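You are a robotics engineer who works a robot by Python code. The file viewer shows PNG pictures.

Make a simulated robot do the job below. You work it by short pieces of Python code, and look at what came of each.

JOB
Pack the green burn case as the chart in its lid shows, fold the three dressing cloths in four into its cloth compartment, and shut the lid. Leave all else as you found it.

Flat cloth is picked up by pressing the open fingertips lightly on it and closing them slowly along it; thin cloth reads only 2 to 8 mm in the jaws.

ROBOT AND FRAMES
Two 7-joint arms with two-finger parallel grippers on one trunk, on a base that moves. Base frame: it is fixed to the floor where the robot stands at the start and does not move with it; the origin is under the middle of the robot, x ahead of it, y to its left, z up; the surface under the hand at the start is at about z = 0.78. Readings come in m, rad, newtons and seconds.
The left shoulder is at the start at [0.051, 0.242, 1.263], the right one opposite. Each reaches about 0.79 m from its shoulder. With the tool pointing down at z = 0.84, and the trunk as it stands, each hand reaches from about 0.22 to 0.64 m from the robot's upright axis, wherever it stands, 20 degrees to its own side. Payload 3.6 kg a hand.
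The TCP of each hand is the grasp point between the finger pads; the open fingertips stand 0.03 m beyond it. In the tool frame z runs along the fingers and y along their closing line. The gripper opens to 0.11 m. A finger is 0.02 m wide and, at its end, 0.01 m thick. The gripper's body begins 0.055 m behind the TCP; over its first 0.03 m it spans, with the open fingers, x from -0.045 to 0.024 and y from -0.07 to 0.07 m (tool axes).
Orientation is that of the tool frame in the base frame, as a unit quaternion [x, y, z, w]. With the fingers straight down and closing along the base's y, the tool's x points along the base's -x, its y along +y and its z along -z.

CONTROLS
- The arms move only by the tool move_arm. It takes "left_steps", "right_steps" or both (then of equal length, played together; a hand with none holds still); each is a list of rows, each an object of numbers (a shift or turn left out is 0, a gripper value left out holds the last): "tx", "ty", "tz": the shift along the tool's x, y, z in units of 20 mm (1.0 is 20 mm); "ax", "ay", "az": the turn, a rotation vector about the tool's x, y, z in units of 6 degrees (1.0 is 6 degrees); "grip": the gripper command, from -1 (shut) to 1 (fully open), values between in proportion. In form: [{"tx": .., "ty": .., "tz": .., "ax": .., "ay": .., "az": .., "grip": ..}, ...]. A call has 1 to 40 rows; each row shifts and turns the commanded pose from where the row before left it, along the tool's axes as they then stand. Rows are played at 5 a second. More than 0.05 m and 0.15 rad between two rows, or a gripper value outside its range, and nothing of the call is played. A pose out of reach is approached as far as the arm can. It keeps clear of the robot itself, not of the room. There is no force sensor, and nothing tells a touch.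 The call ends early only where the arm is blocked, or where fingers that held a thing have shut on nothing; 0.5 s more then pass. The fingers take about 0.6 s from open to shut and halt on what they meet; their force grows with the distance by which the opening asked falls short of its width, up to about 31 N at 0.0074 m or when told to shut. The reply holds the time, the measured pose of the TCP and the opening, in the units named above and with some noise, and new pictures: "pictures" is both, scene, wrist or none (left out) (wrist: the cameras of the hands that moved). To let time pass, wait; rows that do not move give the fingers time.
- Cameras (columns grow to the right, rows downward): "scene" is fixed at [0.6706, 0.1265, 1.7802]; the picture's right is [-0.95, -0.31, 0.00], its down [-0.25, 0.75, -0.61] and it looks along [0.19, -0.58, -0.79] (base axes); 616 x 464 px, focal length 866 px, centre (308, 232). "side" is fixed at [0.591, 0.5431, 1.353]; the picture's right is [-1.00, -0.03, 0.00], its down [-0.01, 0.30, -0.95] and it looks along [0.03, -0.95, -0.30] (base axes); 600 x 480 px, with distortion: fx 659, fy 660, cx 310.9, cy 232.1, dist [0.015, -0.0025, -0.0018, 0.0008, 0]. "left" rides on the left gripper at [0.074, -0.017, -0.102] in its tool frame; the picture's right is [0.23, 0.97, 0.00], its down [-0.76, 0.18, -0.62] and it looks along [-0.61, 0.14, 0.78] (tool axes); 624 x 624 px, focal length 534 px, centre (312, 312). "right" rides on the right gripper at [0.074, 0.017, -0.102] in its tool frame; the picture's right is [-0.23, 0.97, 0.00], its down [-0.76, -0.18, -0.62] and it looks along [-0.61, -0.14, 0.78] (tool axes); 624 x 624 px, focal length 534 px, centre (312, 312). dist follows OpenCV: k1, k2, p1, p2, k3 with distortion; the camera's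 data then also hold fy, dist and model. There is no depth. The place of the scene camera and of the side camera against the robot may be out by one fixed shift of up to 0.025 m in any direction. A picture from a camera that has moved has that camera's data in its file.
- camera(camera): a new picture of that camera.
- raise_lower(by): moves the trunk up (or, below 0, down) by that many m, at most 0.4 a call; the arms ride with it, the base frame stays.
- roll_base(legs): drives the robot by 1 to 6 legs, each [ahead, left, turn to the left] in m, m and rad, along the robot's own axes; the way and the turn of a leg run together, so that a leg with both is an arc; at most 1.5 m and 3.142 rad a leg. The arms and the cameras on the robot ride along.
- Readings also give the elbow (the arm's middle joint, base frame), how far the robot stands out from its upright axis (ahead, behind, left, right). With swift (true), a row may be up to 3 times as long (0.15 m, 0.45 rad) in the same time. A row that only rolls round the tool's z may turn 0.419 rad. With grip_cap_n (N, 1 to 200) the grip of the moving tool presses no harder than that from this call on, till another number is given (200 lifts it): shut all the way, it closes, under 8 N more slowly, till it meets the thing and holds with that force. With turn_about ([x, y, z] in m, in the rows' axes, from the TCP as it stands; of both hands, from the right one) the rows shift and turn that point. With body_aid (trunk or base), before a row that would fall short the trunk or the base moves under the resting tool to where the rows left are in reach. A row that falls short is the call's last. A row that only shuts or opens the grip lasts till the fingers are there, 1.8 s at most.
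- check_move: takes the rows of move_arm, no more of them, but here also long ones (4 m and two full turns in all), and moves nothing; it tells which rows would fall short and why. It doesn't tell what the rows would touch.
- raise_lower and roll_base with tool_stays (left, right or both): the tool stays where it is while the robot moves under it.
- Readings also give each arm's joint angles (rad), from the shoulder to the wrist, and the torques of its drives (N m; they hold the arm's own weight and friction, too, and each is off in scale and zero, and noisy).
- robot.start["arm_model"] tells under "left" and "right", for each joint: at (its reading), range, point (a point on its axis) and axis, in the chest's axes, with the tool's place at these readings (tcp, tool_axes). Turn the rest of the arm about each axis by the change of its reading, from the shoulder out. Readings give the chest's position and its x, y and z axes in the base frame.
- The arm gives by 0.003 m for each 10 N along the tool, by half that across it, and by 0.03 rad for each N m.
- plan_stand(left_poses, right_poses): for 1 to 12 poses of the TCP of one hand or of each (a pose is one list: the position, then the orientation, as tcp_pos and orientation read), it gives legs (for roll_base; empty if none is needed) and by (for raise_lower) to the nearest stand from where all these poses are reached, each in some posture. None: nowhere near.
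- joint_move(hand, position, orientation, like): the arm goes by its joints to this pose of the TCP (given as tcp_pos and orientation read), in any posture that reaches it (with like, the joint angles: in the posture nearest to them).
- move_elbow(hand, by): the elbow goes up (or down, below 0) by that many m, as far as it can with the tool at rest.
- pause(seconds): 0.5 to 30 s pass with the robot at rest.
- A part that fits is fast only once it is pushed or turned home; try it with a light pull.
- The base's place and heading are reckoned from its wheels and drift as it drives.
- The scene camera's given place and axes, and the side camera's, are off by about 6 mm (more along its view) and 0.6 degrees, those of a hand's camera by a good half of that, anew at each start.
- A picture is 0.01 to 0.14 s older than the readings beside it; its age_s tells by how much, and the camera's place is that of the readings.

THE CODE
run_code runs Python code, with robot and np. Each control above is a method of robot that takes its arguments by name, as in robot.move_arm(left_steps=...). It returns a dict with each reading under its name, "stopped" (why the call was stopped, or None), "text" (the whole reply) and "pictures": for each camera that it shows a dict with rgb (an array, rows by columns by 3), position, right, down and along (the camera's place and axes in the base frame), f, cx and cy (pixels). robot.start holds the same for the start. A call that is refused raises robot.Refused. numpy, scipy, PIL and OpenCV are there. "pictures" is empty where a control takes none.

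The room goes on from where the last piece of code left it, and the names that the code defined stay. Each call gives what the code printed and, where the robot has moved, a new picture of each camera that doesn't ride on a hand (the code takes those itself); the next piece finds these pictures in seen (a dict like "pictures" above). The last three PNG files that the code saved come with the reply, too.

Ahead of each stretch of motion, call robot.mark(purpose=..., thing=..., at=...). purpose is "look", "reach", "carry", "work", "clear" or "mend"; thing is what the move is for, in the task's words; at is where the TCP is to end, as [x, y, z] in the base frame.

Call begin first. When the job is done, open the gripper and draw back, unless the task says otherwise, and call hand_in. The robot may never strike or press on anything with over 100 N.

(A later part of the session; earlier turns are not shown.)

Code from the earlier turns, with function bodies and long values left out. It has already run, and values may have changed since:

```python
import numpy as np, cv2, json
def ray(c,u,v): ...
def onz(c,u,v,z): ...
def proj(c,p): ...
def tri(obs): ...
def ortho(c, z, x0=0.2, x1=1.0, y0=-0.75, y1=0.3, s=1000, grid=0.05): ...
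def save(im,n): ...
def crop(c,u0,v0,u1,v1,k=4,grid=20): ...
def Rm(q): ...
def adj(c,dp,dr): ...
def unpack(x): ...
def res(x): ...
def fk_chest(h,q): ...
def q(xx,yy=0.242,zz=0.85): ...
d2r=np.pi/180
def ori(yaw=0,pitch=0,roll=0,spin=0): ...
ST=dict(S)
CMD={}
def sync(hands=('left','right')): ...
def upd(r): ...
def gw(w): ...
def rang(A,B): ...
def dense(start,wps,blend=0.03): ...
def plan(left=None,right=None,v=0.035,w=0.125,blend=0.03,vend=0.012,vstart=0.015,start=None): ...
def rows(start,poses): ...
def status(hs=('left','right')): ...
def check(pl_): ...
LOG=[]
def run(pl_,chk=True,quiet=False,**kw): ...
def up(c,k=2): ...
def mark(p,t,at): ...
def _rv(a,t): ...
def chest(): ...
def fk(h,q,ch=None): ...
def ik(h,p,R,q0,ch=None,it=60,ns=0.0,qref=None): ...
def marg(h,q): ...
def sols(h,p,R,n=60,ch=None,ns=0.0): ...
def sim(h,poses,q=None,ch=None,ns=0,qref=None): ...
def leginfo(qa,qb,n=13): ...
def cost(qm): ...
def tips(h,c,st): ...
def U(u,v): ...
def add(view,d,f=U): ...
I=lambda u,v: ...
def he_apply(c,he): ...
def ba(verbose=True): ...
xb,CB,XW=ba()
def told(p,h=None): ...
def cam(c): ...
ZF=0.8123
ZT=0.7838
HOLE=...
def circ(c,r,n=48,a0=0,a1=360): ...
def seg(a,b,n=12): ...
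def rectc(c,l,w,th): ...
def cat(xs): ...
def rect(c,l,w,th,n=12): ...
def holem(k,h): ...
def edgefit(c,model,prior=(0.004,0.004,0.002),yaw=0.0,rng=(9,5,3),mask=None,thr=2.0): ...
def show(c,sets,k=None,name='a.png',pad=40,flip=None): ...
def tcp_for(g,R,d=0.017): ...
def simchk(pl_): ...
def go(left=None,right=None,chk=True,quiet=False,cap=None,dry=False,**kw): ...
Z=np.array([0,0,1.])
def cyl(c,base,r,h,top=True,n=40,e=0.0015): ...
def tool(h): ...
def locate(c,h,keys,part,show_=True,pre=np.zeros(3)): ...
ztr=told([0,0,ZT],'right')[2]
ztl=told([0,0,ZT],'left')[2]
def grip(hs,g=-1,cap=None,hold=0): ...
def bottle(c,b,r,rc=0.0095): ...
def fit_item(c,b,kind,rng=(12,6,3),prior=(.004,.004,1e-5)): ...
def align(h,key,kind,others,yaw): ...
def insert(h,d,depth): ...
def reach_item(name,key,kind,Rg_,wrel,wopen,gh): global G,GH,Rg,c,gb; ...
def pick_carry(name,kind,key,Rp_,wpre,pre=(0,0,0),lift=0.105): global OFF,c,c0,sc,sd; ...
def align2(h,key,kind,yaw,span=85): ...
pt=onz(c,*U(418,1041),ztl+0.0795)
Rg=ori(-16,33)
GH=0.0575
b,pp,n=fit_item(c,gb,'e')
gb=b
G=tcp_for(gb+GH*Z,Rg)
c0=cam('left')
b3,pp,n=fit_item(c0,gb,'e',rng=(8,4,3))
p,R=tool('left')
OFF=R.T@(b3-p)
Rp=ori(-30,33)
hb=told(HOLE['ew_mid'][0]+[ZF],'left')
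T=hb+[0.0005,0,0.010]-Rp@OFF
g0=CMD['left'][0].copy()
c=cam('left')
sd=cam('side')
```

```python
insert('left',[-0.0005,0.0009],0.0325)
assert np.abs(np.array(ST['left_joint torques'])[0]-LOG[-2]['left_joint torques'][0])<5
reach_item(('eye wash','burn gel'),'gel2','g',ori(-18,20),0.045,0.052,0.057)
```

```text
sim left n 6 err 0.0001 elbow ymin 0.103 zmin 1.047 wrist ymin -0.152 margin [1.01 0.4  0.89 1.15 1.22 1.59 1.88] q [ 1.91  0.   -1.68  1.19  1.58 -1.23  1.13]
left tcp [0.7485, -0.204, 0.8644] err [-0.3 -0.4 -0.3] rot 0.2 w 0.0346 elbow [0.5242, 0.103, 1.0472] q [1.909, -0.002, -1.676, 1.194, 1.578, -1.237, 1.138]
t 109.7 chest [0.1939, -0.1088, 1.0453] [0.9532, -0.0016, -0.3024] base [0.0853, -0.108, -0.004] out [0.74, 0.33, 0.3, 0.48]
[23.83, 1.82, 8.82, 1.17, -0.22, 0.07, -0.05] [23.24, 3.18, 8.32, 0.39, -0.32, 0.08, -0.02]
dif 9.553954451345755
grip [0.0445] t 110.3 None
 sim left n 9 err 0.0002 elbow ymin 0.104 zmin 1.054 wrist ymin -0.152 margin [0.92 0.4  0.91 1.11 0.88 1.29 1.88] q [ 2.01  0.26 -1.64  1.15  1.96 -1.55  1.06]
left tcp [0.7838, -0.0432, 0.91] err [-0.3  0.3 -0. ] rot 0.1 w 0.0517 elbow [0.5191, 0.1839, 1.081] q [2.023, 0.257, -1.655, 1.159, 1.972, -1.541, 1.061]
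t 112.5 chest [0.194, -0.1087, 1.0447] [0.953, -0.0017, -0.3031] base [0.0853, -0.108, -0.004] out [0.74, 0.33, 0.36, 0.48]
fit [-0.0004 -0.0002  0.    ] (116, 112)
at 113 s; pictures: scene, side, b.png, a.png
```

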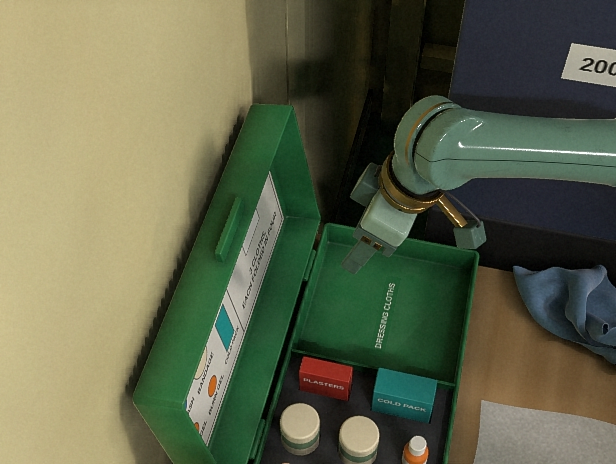

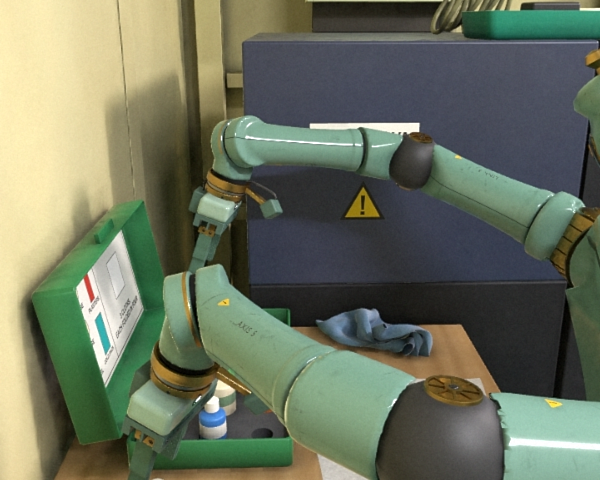

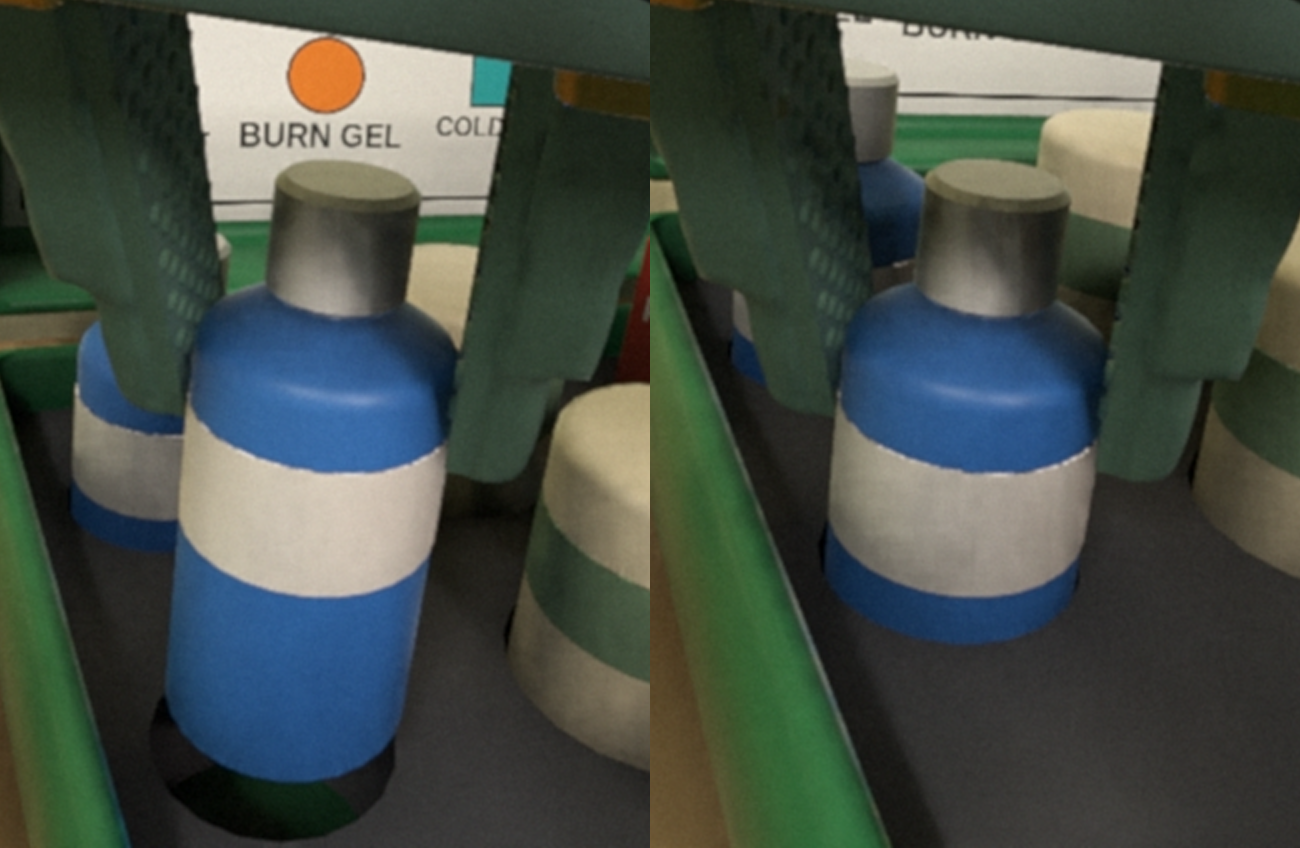

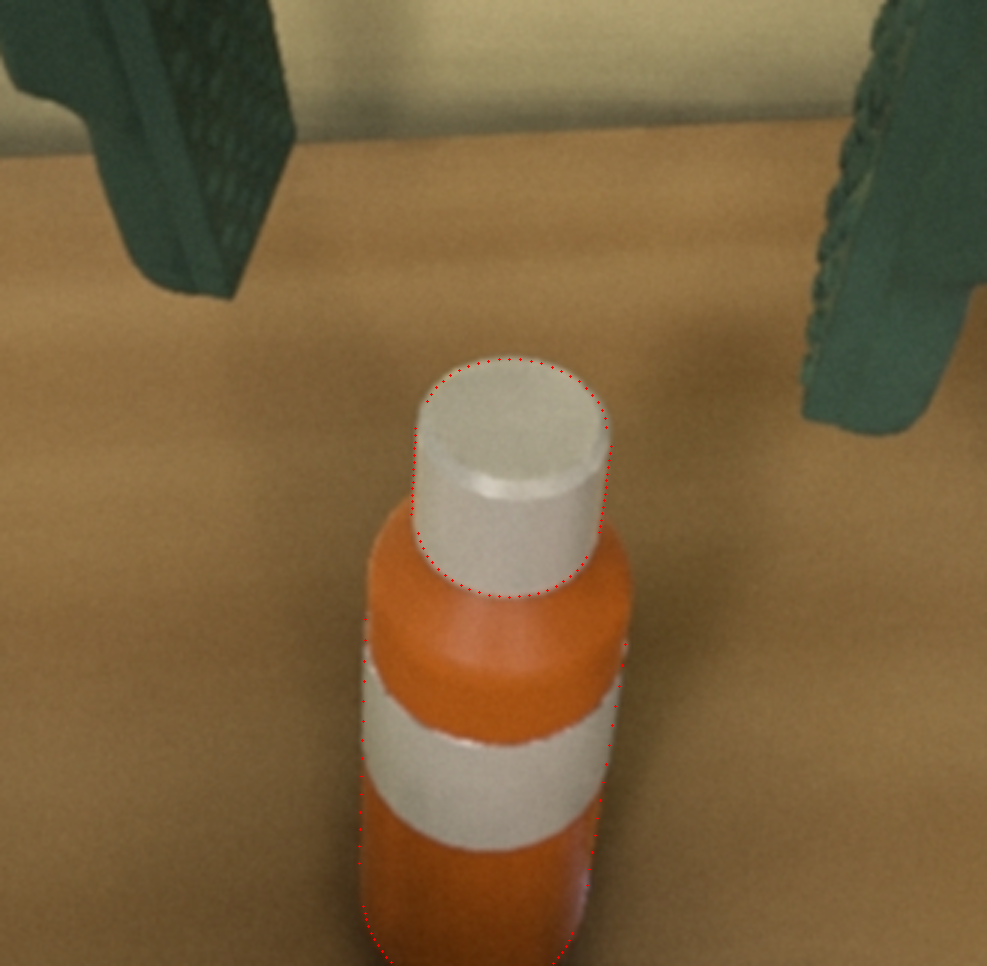

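```python
G=tcp_for(gb+GH*Z,Rg)
go(left=[(G,Rg,gw(0.044))],v=0.02,vend=0.008,quiet=True)
grip('left',cap=200,hold=2)
c0=cam('left');b3,pp,n=fit_item(c0,gb,'g',rng=(8,4,3));print('in hand',b3-gb,n)
p,R=tool('left');OFF=R.T@(b3-p);Rp=ori(-30,20)
hb=told(HOLE['gelL'][0]+[ZF],'left');T=hb+[0,0.0005,0.010]-Rp@OFF
mark('carry','burn gel',T-0.034*Z);g0=CMD['left'][0].copy()
go(left=[(g0+0.02*Z,None),(g0+0.065*Z,None),([T[0],T[1],g0[2]+0.065],Rp),(T,Rp)],blend=0.015,vstart=0.006,v=[0.007,0.025,0.025,0.025])
c=cam('left');sc=cam('scene');sd=cam('side')
rel=align2('left','gelL','g',-30)
```

```text
sim left n 4 err 0.0002 elbow ymin 0.184 zmin 1.055 wrist ymin -0.024 margin [0.96 0.66 0.88 1.12 0.91 1.34 1.95] q [ 1.94  0.26 -1.68  1.17  1.87 -1.45  1.05]
grip [0.0266] t 114.7 None
in hand [-0.0009 -0.0005 -0.    ] (144, 121)
 sim left n 14 err 0.0001 elbow ymin 0.09 zmin 1.057 wrist ymin -0.178 margin [0.89 0.36 0.9  1.12 0.86 1.29 1.75] q [ 2.04 -0.04 -1.66  1.25  1.95 -1.52  1.25]
left tcp [0.6845, -0.2103, 0.8988] err [-0.4  0.3  0.2] rot 0.3 w 0.0266 elbow [0.5199, 0.091, 1.086] q [2.035, -0.04, -1.663, 1.26, 1.943, -1.517, 1.255]
t 117.9 chest [0.1941, -0.1085, 1.045] [0.9531, -0.0016, -0.3027] base [0.0854, -0.108, -0.004] out [0.74, 0.33, 0.3, 0.48]
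hole [ 0.0006 -0.0009 -0.     -0.    ] (60, 59) slip [ 0.0003  0.     -0.    ] (143, 124)
hand: item-hole [-0.0007  0.0015  0.0102]
side: item-hole x 0.0002261459309057987 (28, 28)
combined [0.0002 0.0012 0.009 ]
at 118 s; pictures: scene, side, a.png
```

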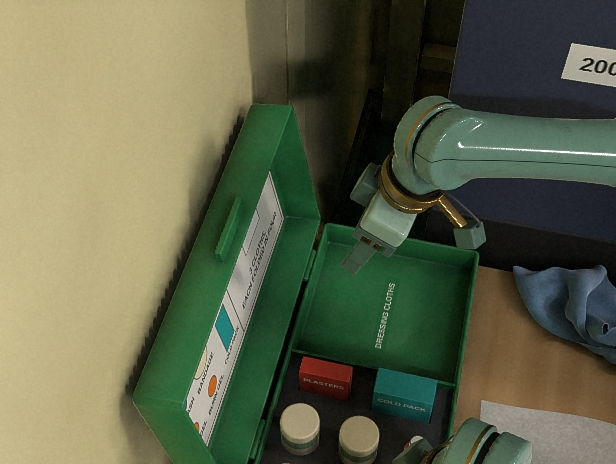

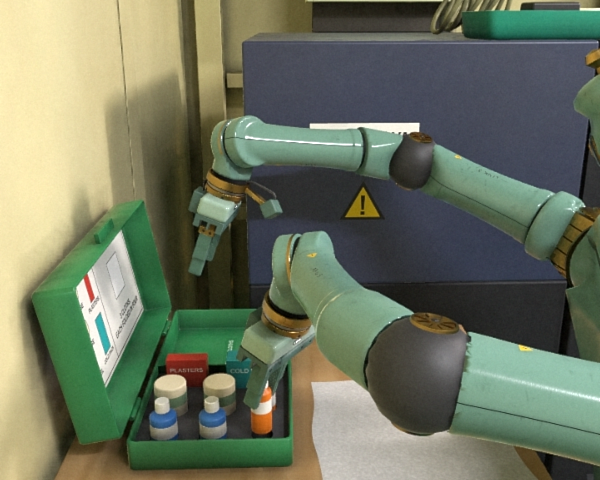

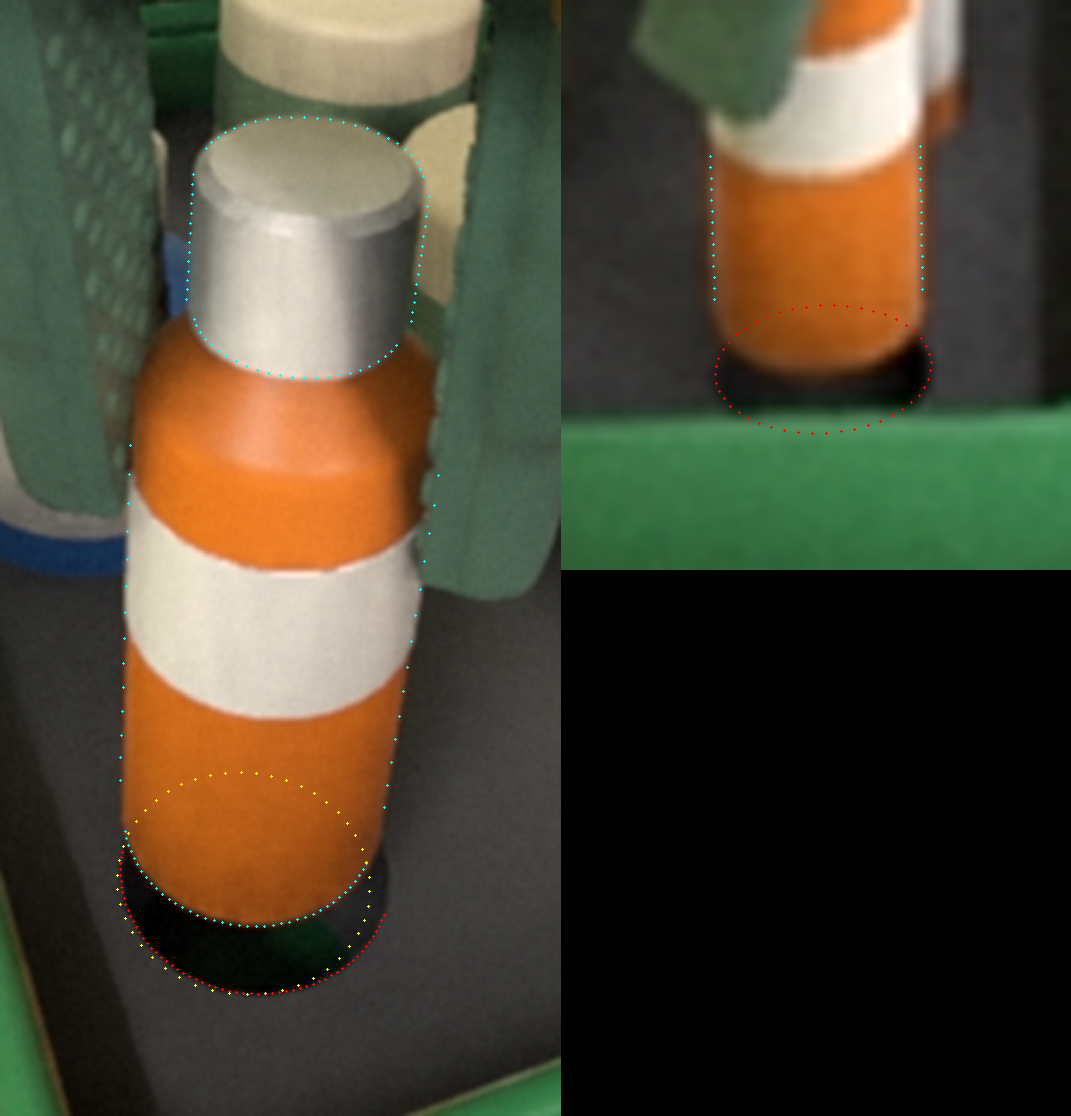

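```python
insert('left',[-0.0002,-0.001],0.0335)
assert np.abs(np.array(ST['left_joint torques'])[0]-LOG[-2]['left_joint torques'][0])<5
mark('clear','burn gel',CMD['left'][0]+0.07*Z);grip('left',gw(0.038))
sd=cam('side')
print([onz(P0w,*uv,ZT+0.001).round(3) for P0w,uv in[(CB['side'],(311.3,382)),(CB['side'],(480,378.5))]])
save(crop(CB['side'],290,290,600,480,4),'a.png')
```

```text
sim left n 6 err 0.0001 elbow ymin 0.089 zmin 1.066 wrist ymin -0.179 margin [0.94 0.35 0.87 1.22 0.93 1.35 1.75] q [ 1.98 -0.05 -1.69  1.26  1.87 -1.46  1.25]
left tcp [0.6848, -0.212, 0.8648] err [ 0.1 -0.4 -0.3] rot 0.3 w 0.0266 elbow [0.522, 0.0901, 1.0662] q [1.974, -0.045, -1.691, 1.26, 1.866, -1.466, 1.253]
t 119.5 chest [0.1941, -0.1087, 1.045] [0.9531, -0.0016, -0.3026] base [0.0853, -0.108, -0.004] out [0.74, 0.33, 0.3, 0.48]
[21.91, 3.18, 7.92, 0.66, -0.23, 0.06, -0.07] [21.76, 3.5, 8.5, 0.09, -0.1, -0.09, -0.08]
dif 26.541946169772256
grip [0.0376] t 120.1 None
[array([ 0.626, -0.402,  0.785]), array([ 0.344, -0.423,  0.785])]
at 120 s; pictures: scene, side, b.png, a.png
```

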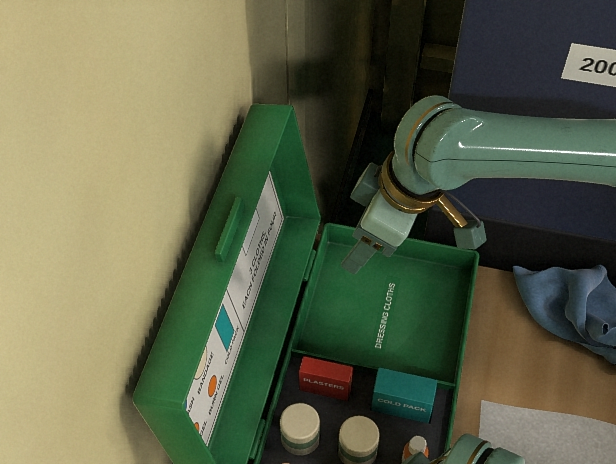

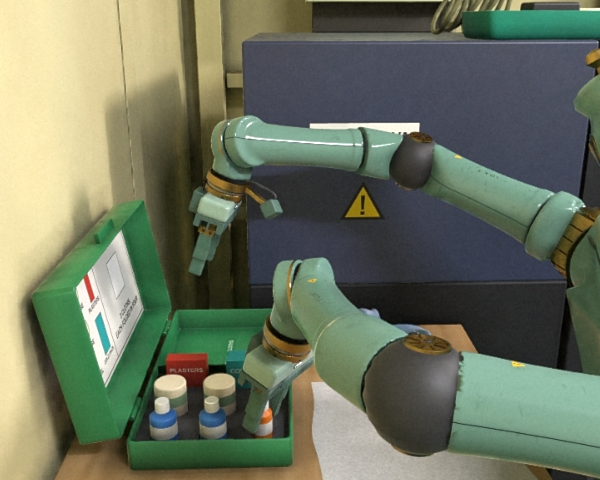

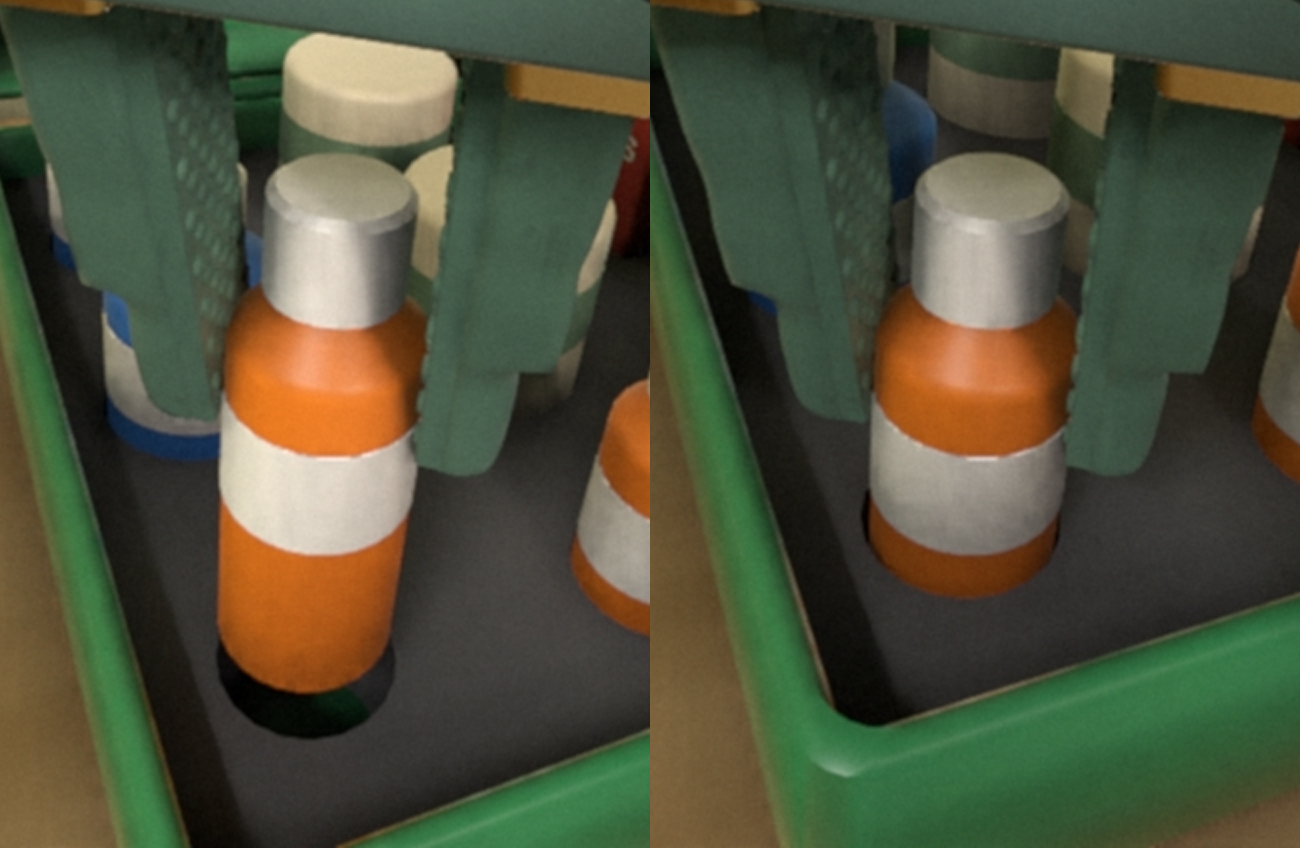

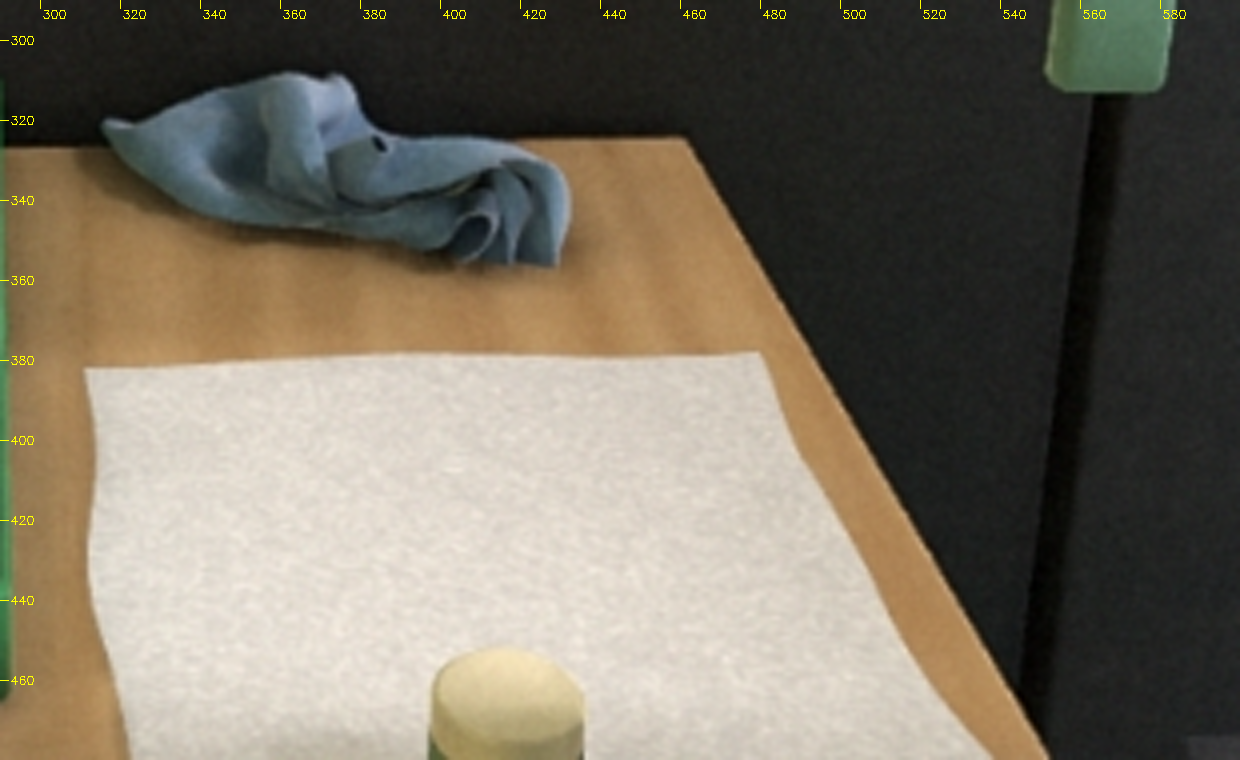

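```python
g0=CMD['left'][0].copy()
go(left=[(g0+0.065*Z,None),([0.60,-0.15,0.94],ori(-45,10),gw(0.04))],right=[(CMD['right'][0]+[-0.02,0.01,0],None),([0.72,-0.41,0.96],ori(10,15),gw(0.04))])
mark('reach','white dressing cloth',[0.60,-0.15,1.20])
r=upd(robot.raise_lower(by=0.26));print(r['stopped']);sync();status()
cl=cam('left');cr=cam('right');save(up(cl),'a.png');save(up(cr),'b.png')
```

```text
sim left n 7 err 0.0001 elbow ymin 0.089 zmin 1.073 wrist ymin -0.179 margin [0.82 0.36 0.89 0.89 0.61 1.15 1.74] q [ 2.14  0.17 -1.61  1.62  2.25 -1.72  1.2 ]
 sim right n 7 err 0.0001 elbow ymin -0.566 zmin 1.124 wrist ymin -0.452 margin [0.67 1.09 0.69 1.   0.64 1.22 1.99] q [ 2.3   0.85 -1.87  1.52  2.22 -1.64  0.96]
left tcp [0.6002, -0.1497, 0.9403] err [0.2 0.3 0.3] rot 0.2 w 0.0407 elbow [0.5141, 0.157, 1.121] q [2.145, 0.169, -1.604, 1.627, 2.248, -1.721, 1.206]
right tcp [0.7194, -0.4105, 0.9608] err [-0.6 -0.5  0.8] rot 0.5 w 0.0395 elbow [0.4231, -0.5661, 1.1231] q [2.29, 0.85, -1.852, 1.518, 2.224, -1.665, 0.977]
t 122.1 chest [0.1941, -0.1086, 1.045] [0.9531, -0.0017, -0.3026] base [0.0854, -0.108, -0.004] out [0.67, 0.33, 0.32, 0.53]
None
left tcp [0.5999, -0.1504, 1.1994] err [0. 0. 0.] rot 0.0 w 0.0407 elbow [0.434, 0.125, 1.368] q [1.84, 0.066, -1.613, 1.222, 2.25, -1.751, 0.915]
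right tcp [0.7193, -0.411, 1.22] err [0. 0. 0.] rot 0.0 w 0.0395 elbow [0.3991, -0.5, 1.3388] q [1.738, 0.59, -1.405, 0.983, 2.065, -1.876, 0.81]
t 125.9 chest [0.1077, -0.1083, 1.306] [0.998, -0.0017, -0.0625] base [0.0854, -0.108, -0.004] out [0.67, 0.33, 0.3, 0.46]
at 126 s; pictures: scene, side, a.png, b.png
```

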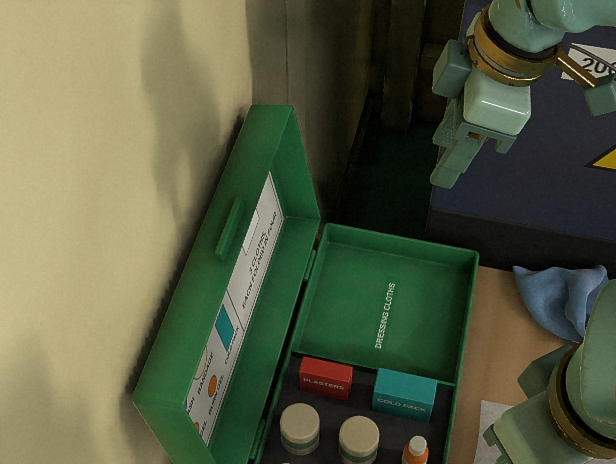

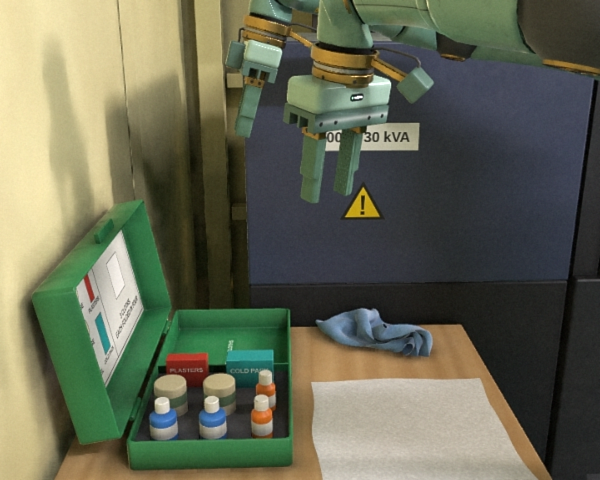

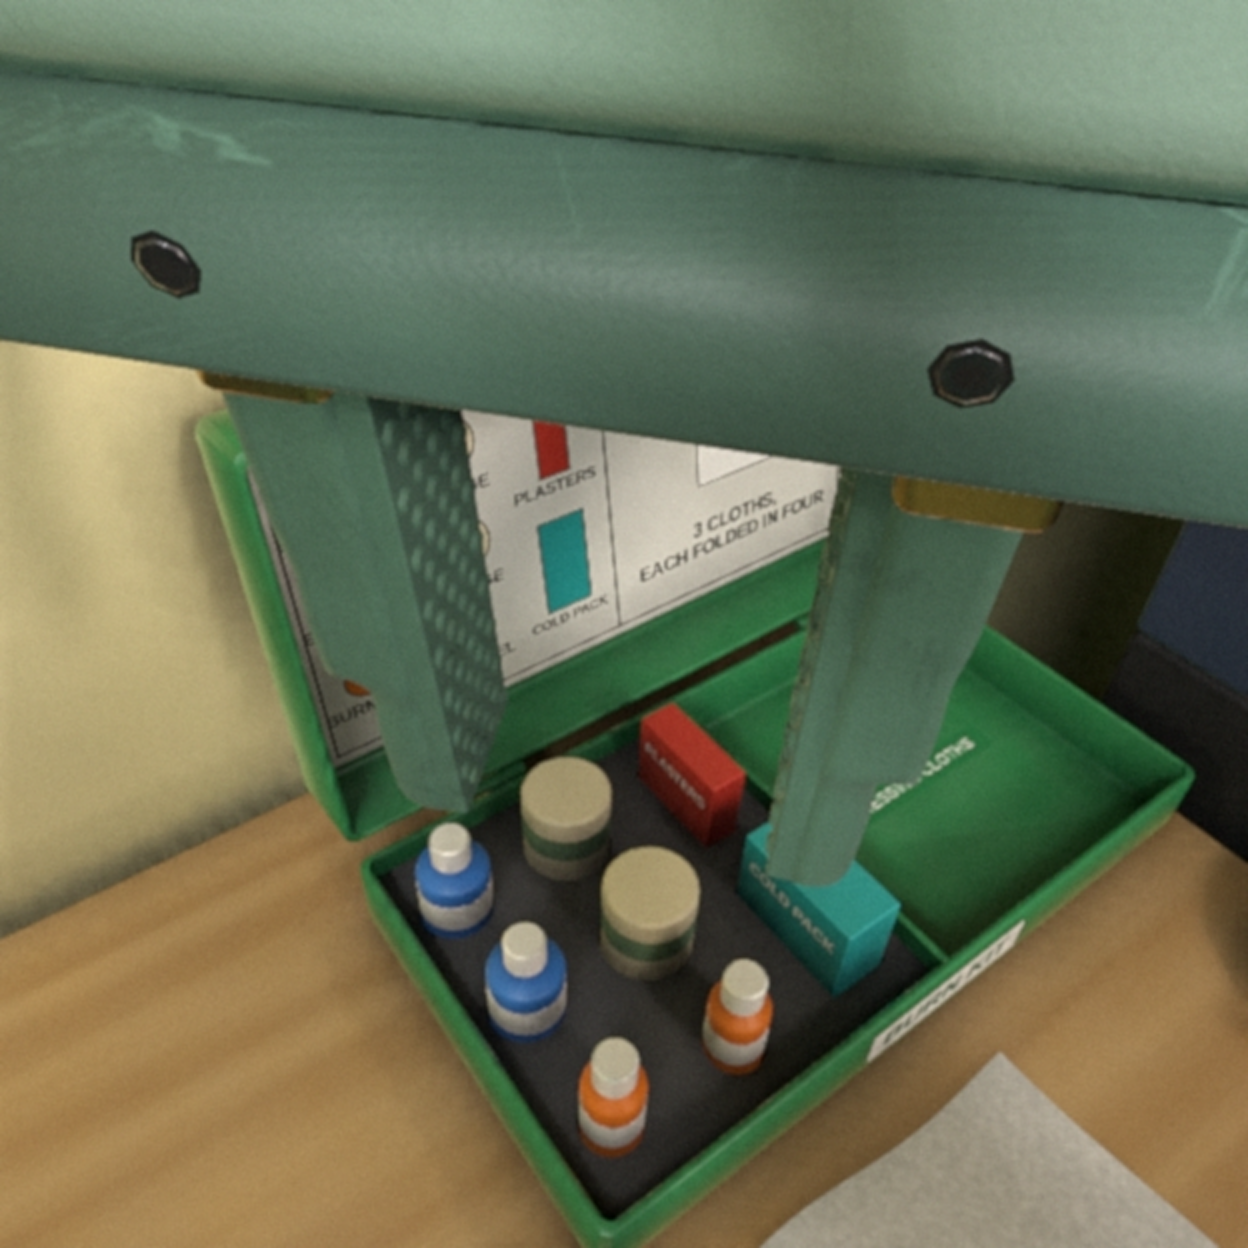

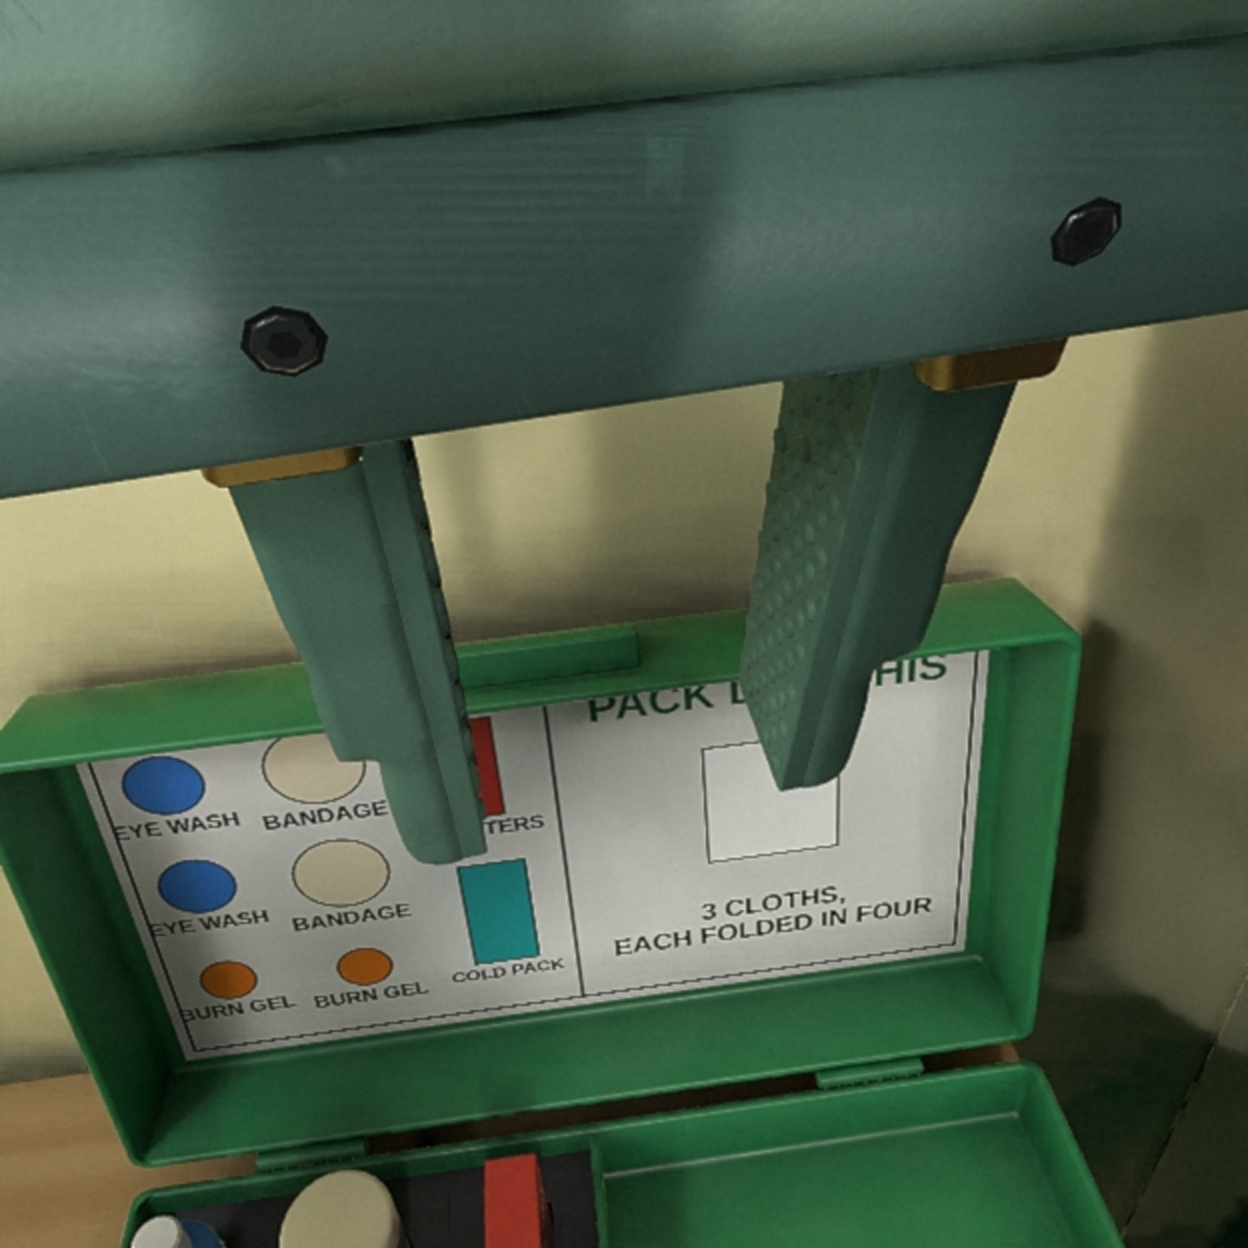

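```python
YW=4.8
PL=np.array([0.460,-0.156,ztl+0.03]);PR=np.array([0.4825,-0.402,ztr+0.03])
mark('reach','white dressing cloth',PR)
go(left=[(PL+0.13*Z,ori(YW-90),gw(0.045))],right=[(PR+0.13*Z,ori(YW+90),gw(0.045))],v=0.04,w=0.14)
cl=cam('left');cr=cam('right')
save(np.hstack([ortho(cl,ztl+0.001,0.26,0.68,-0.5,-0.05,1500,0.02),ortho(cr,ztr+0.001,0.26,0.68,-0.5,-0.05,1500,0.02)]),'a.png')
save(np.hstack([up(cl,1),up(cr,1)]),'b.png')
```

```text
sim left n 13 err 0.0002 elbow ymin 0.12 zmin 1.217 wrist ymin -0.156 margin [1.14 0.45 0.75 0.97 0.63 1.12 2.1 ] q [ 1.37  0.05 -1.81  1.54  1.77 -1.57  0.53]
 sim right n 13 err 0.0 elbow ymin -0.601 zmin 1.211 wrist ymin -0.423 margin [1.25 1.03 1.11 0.63 0.8  1.   2.22] q [ 1.09  1.02 -1.46  1.89  1.66 -1.58 -0.29]
Traceback (most recent call last):
  File "code58", line 5, in <module>
    go(left=[(PL+0.13*Z,ori(YW-90),gw(0.045))],right=[(PR+0.13*Z,ori(YW+90),gw(0.045))],v=0.04,w=0.14)
    ~~^^^^^^^^^^^^^^^^^^^^^^^^^^^^^^^^^^^^^^^^^^^^^^^^^^^^^^^^^^^^^^^^^^^^^^^^^^^^^^^^^^^^^^^^^^^^^^^^
  File "code20", line 51, in go
    pl_=plan(left,right,**kw);simchk(pl_)
                              ~~~~~~^^^^^
  File "code20", line 48, in simchk
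    if h=='right' and (E[:,1].min()<-0.578 or W[:,1].min()<-0.585): raise RuntimeError('machine')
                                                                    ^^^^^^^^^^^^^^^^^^^^^^^^^^^^^
RuntimeError: machine
at 126 s; pictures: none, as the robot has not moved
```

```python
def swivel(h,dz,q=None,ch=None):
    q=np.array(ST[h+'_joint angles'] if q is None else q,float);p,R,pts,_=fk(h,q,ch);z1=pts[3][2]+dz
    for i in range(300):
        p1,R1,pts,axs=fk(h,q,ch);J=np.vstack([np.cross(axs,p1-pts).T,axs.T]);n=np.linalg.svd(J)[2][-1]
        g=fk(h,q+1e-3*n,ch)[2][3][2]-pts[3][2];e=z1-pts[3][2]
        if abs(e)<0.002: break
        q2,er,_=ik(h,p,R,q+0.02*n*np.sign(g*e),ch)
        if er>1e-3 or marg(h,q2).min()<0.03: break
        q=q2
    return q
def tilt(R,ang,yaw):
    """lean the fingers towards the horizontal direction yaw (deg) by ang"""
    a=np.array([np.sin(yaw*d2r),-np.cos(yaw*d2r),0]);return _rv(a,ang*d2r)@R
def tip(p,R): return np.array(p)-0.03*R[:,2]
ex=np.array([np.cos(YW*d2r),np.sin(YW*d2r),0]);ey=np.array([-ex[1],ex[0],0])
R0=ori(YW+90);tR=PR-0.03*Z
seq=[(PR+0.13*Z,R0),(PR,R0),(PR+0.16*Z,R0),(tip(tR+0.17*Z+0.11*ex,tilt(R0,15,YW)),tilt(R0,15,YW)),(tip(tR+0.01*Z-0.06*ex,tilt(R0,30,YW)),tilt(R0,30,YW))]
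ps=plan(right=seq)['right']
for dz in(-0.1,-0.07,0.06,0.1):
    q_=swivel('right',dz);o=sim('right',ps,q=q_);E=np.array([x[2][3] for x in o])
    print(dz,q_.round(2),fk('right',q_)[2][3],'err',round(max(x[1] for x in o),4),'ymin',E[:,1].min().round(3),'zmin',E[:,2].min().round(3),np.min([marg('right',x[0]) for x in o],0).round(2))
    print(E[::4].round(2).tolist())
```

```text
-0.1 [ 1.34  0.13  0.03  0.98  1.24 -2.69  0.89] [ 0.4311 -0.3904  1.2432] err 0.0002 ymin -0.488 zmin 1.005 [0.78 0.51 2.27 0.51 0.87 0.02 1.82]
[[0.43, -0.39, 1.23], [0.37, -0.48, 1.15], [0.3, -0.49, 1.08], [0.22, -0.42, 1.01], [0.2, -0.41, 1.01], [0.25, -0.43, 1.03], [0.17, -0.43, 1.01], [0.04, -0.45, 1.02]]
-0.07 [ 1.43  0.42 -0.62  0.98  1.71 -2.36  0.95] [ 0.4167 -0.4629  1.2702] err 0.0 ymin -0.535 zmin 1.026 [0.8  0.82 1.95 0.51 0.95 0.35 2.03]
[[0.41, -0.47, 1.26], [0.36, -0.52, 1.18], [0.3, -0.53, 1.12], [0.23, -0.52, 1.06], [0.21, -0.49, 1.04], [0.25, -0.5, 1.06], [0.18, -0.49, 1.03], [0.05, -0.5, 1.04]]
0.06 [ 2.01  0.56 -2.02  0.98  2.38 -1.54  0.63] [ 0.3896 -0.493   1.3971] err 0.0 ymin -0.611 zmin 1.187 [0.96 1.   0.45 0.51 0.51 1.35 2.41]
[[0.38, -0.5, 1.39], [0.35, -0.56, 1.36], [0.33, -0.59, 1.32], [0.33, -0.59, 1.28], [0.34, -0.57, 1.24], [0.33, -0.59, 1.3], [0.31, -0.6, 1.26], [0.26, -0.61, 1.19]]
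0.1 [ 2.18  0.43 -2.49  0.98  2.71 -1.32  0.43] [ 0.3857 -0.4657  1.4376] err 0.0002 ymin -0.6 zmin 1.203 [0.76 0.87 0.02 0.51 0.19 1.58 2.36]
[[0.38, -0.47, 1.44], [0.36, -0.53, 1.42], [0.35, -0.55, 1.39], [0.36, -0.55, 1.33], [0.38, -0.54, 1.29], [0.36, -0.56, 1.36], [0.34, -0.57, 1.3], [0.29, -0.6, 1.21]]
at 126 s; pictures: none, as the robot has not moved
```

```python
r=upd(robot.move_elbow(hand='right',by=-0.072));print(r['stopped']);status(['right'])
go(left=[(PL+0.13*Z,ori(YW-90),gw(0.045))],right=[(PR+0.13*Z,ori(YW+90),gw(0.045))],v=0.04,w=0.14)
cl=cam('left');cr=cam('right')
save(np.hstack([ortho(cl,ztl+0.001,0.26,0.68,-0.5,-0.05,1500,0.02),ortho(cr,ztr+0.001,0.26,0.68,-0.5,-0.05,1500,0.02)]),'a.png')
save(np.hstack([up(cl,1),up(cr,1)]),'b.png')
```

```text
None
right tcp [0.7191, -0.4108, 1.2203] err [-0.2  0.2  0.3] rot 0.1 w 0.0395 elbow [0.417, -0.4622, 1.2689] q [1.435, 0.419, -0.614, 0.981, 1.707, -2.37, 0.956]
t 127.5 chest [0.1076, -0.1085, 1.3048] [0.998, -0.0018, -0.0631] base [0.0853, -0.108, -0.004] out [0.67, 0.33, 0.3, 0.42]
 sim left n 13 err 0.0001 elbow ymin 0.122 zmin 1.212 wrist ymin -0.156 margin [1.16 0.46 0.77 0.96 0.64 1.1  2.09] q [ 1.36  0.06 -1.79  1.54  1.77 -1.59  0.54]
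 sim right n 13 err 0.0 elbow ymin -0.534 zmin 1.066 wrist ymin -0.423 margin [1.52 0.85 1.96 0.62 0.95 0.41 2.06] q [ 0.37  0.64 -0.4   1.89  1.63 -2.38 -0.23]
left tcp [0.4593, -0.1558, 0.948] err [-0.7  0.2  0.9] rot 0.3 w 0.0433 elbow [0.4271, 0.1231, 1.2132] q [1.358, 0.059, -1.792, 1.552, 1.759, -1.59, 0.545]
right tcp [0.4805, -0.4011, 0.9431] err [-2.   0.9  2.5] rot 0.3 w 0.0456 elbow [0.2291, -0.5269, 1.0669] q [0.368, 0.639, -0.4, 1.902, 1.651, -2.407, -0.199]
t 130.5 chest [0.1073, -0.1085, 1.3051] [0.998, -0.0017, -0.0627] base [0.0854, -0.108, -0.004] out [0.46, 0.33, 0.3, 0.5]
at 130 s; pictures: scene, side, a.png, b.png
```

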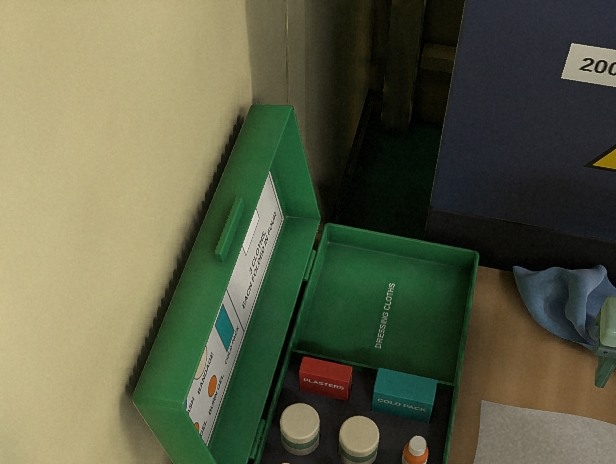

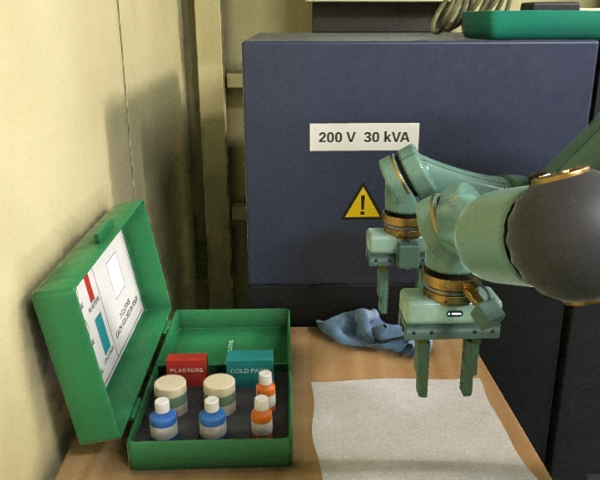

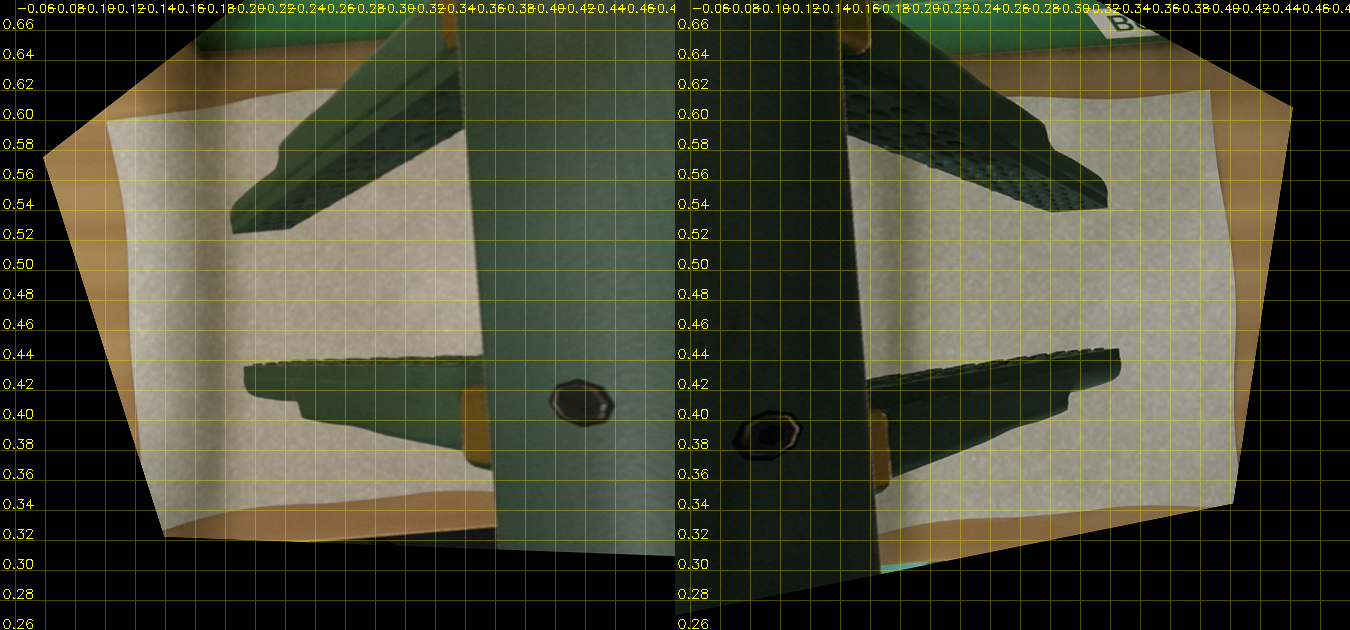

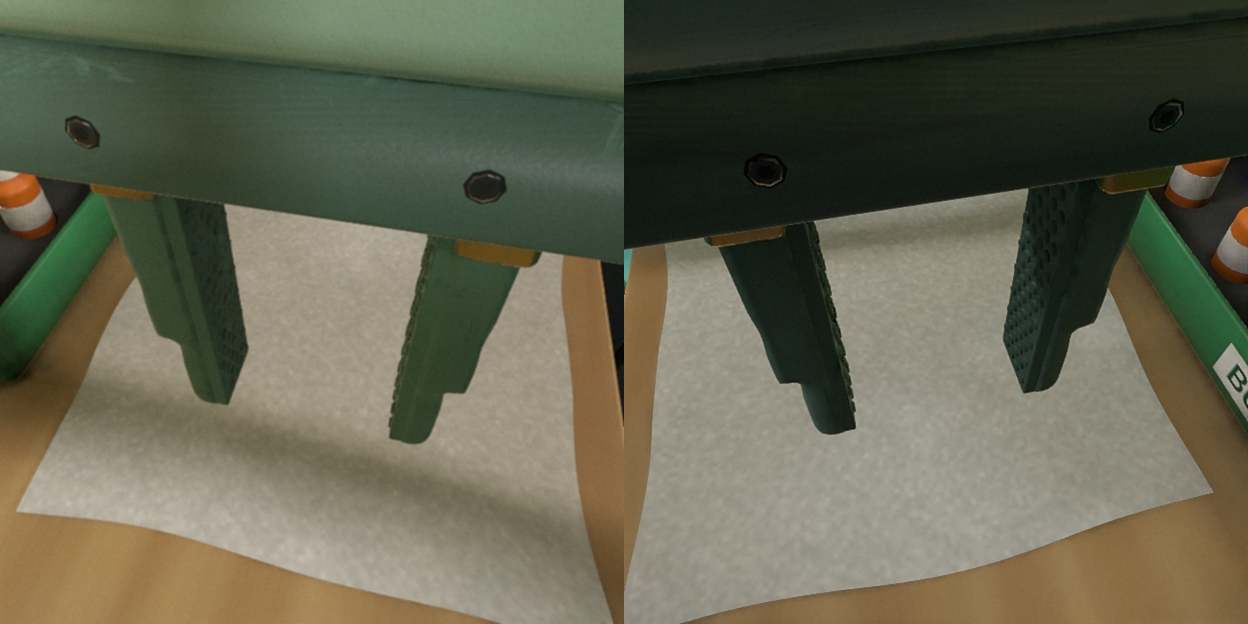

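```python
def syncp(hs=('left','right')):
    for h in hs: CMD[h][0]=np.array(ST[h+'_tcp_pos'],float)
syncp()
PL=np.array([0.467,-0.158,ztl+0.03]);PR=np.array([0.481,-0.403,ztr+0.03])
go(left=[(PL+0.012*Z,None),(PL+0.0*Z,None)],right=[(PR+0.012*Z,None),(PR+0.0*Z,None)],v=[0.03,0.005],vend=0.004,blend=0)
for h in('left','right'): print(ST[h+'_joint torques'],LOG[-2][h+'_joint torques'])
cl=cam('left');cr=cam('right');save(np.hstack([up(cl)[500:1100,250:1000],up(cr)[500:1100,250:1000]]),'b.png')
```

```text
sim left n 8 err 0.0002 elbow ymin 0.089 zmin 1.135 wrist ymin -0.158 margin [1.64 0.35 0.72 1.   1.13 1.29 2.48] q [ 1.08 -0.05 -1.84  1.14  1.52 -1.36  0.26]
 sim right n 8 err 0.0002 elbow ymin -0.519 zmin 1.03 wrist ymin -0.403 margin [1.39 0.86 2.19 0.64 1.29 0.5  2.27] q [ 0.24  0.46 -0.37  1.55  1.1  -1.89 -0.73]
left tcp [0.4686, -0.1581, 0.817] err [ 1.6 -0.1 -0.1] rot 0.2 w 0.0433 elbow [0.388, 0.0889, 1.135] q [1.084, -0.051, -1.843, 1.136, 1.517, -1.365, 0.262]
right tcp [0.4808, -0.403, 0.8107] err [-0.2  0.   0.1] rot 0.5 w 0.0456 elbow [0.2049, -0.4829, 1.0311] q [0.25, 0.475, -0.391, 1.552, 1.114, -1.897, -0.707]
t 132.3 chest [0.1074, -0.1085, 1.3048] [0.998, -0.0018, -0.0629] base [0.0853, -0.108, -0.004] out [0.46, 0.33, 0.3, 0.45]
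[18.54, -2.84, 6.21, 4.65, -0.01, -0.12, -0.03] [18.92, -0.38, 8.05, 3.37, 0.16, -0.19, 0.0]
[10.19, 4.41, 4.68, 4.29, 0.22, 0.0, -0.15] [11.48, 4.12, 5.17, 4.06, 0.3, -0.01, -0.04]
at 132 s; pictures: scene, side, b.png
```

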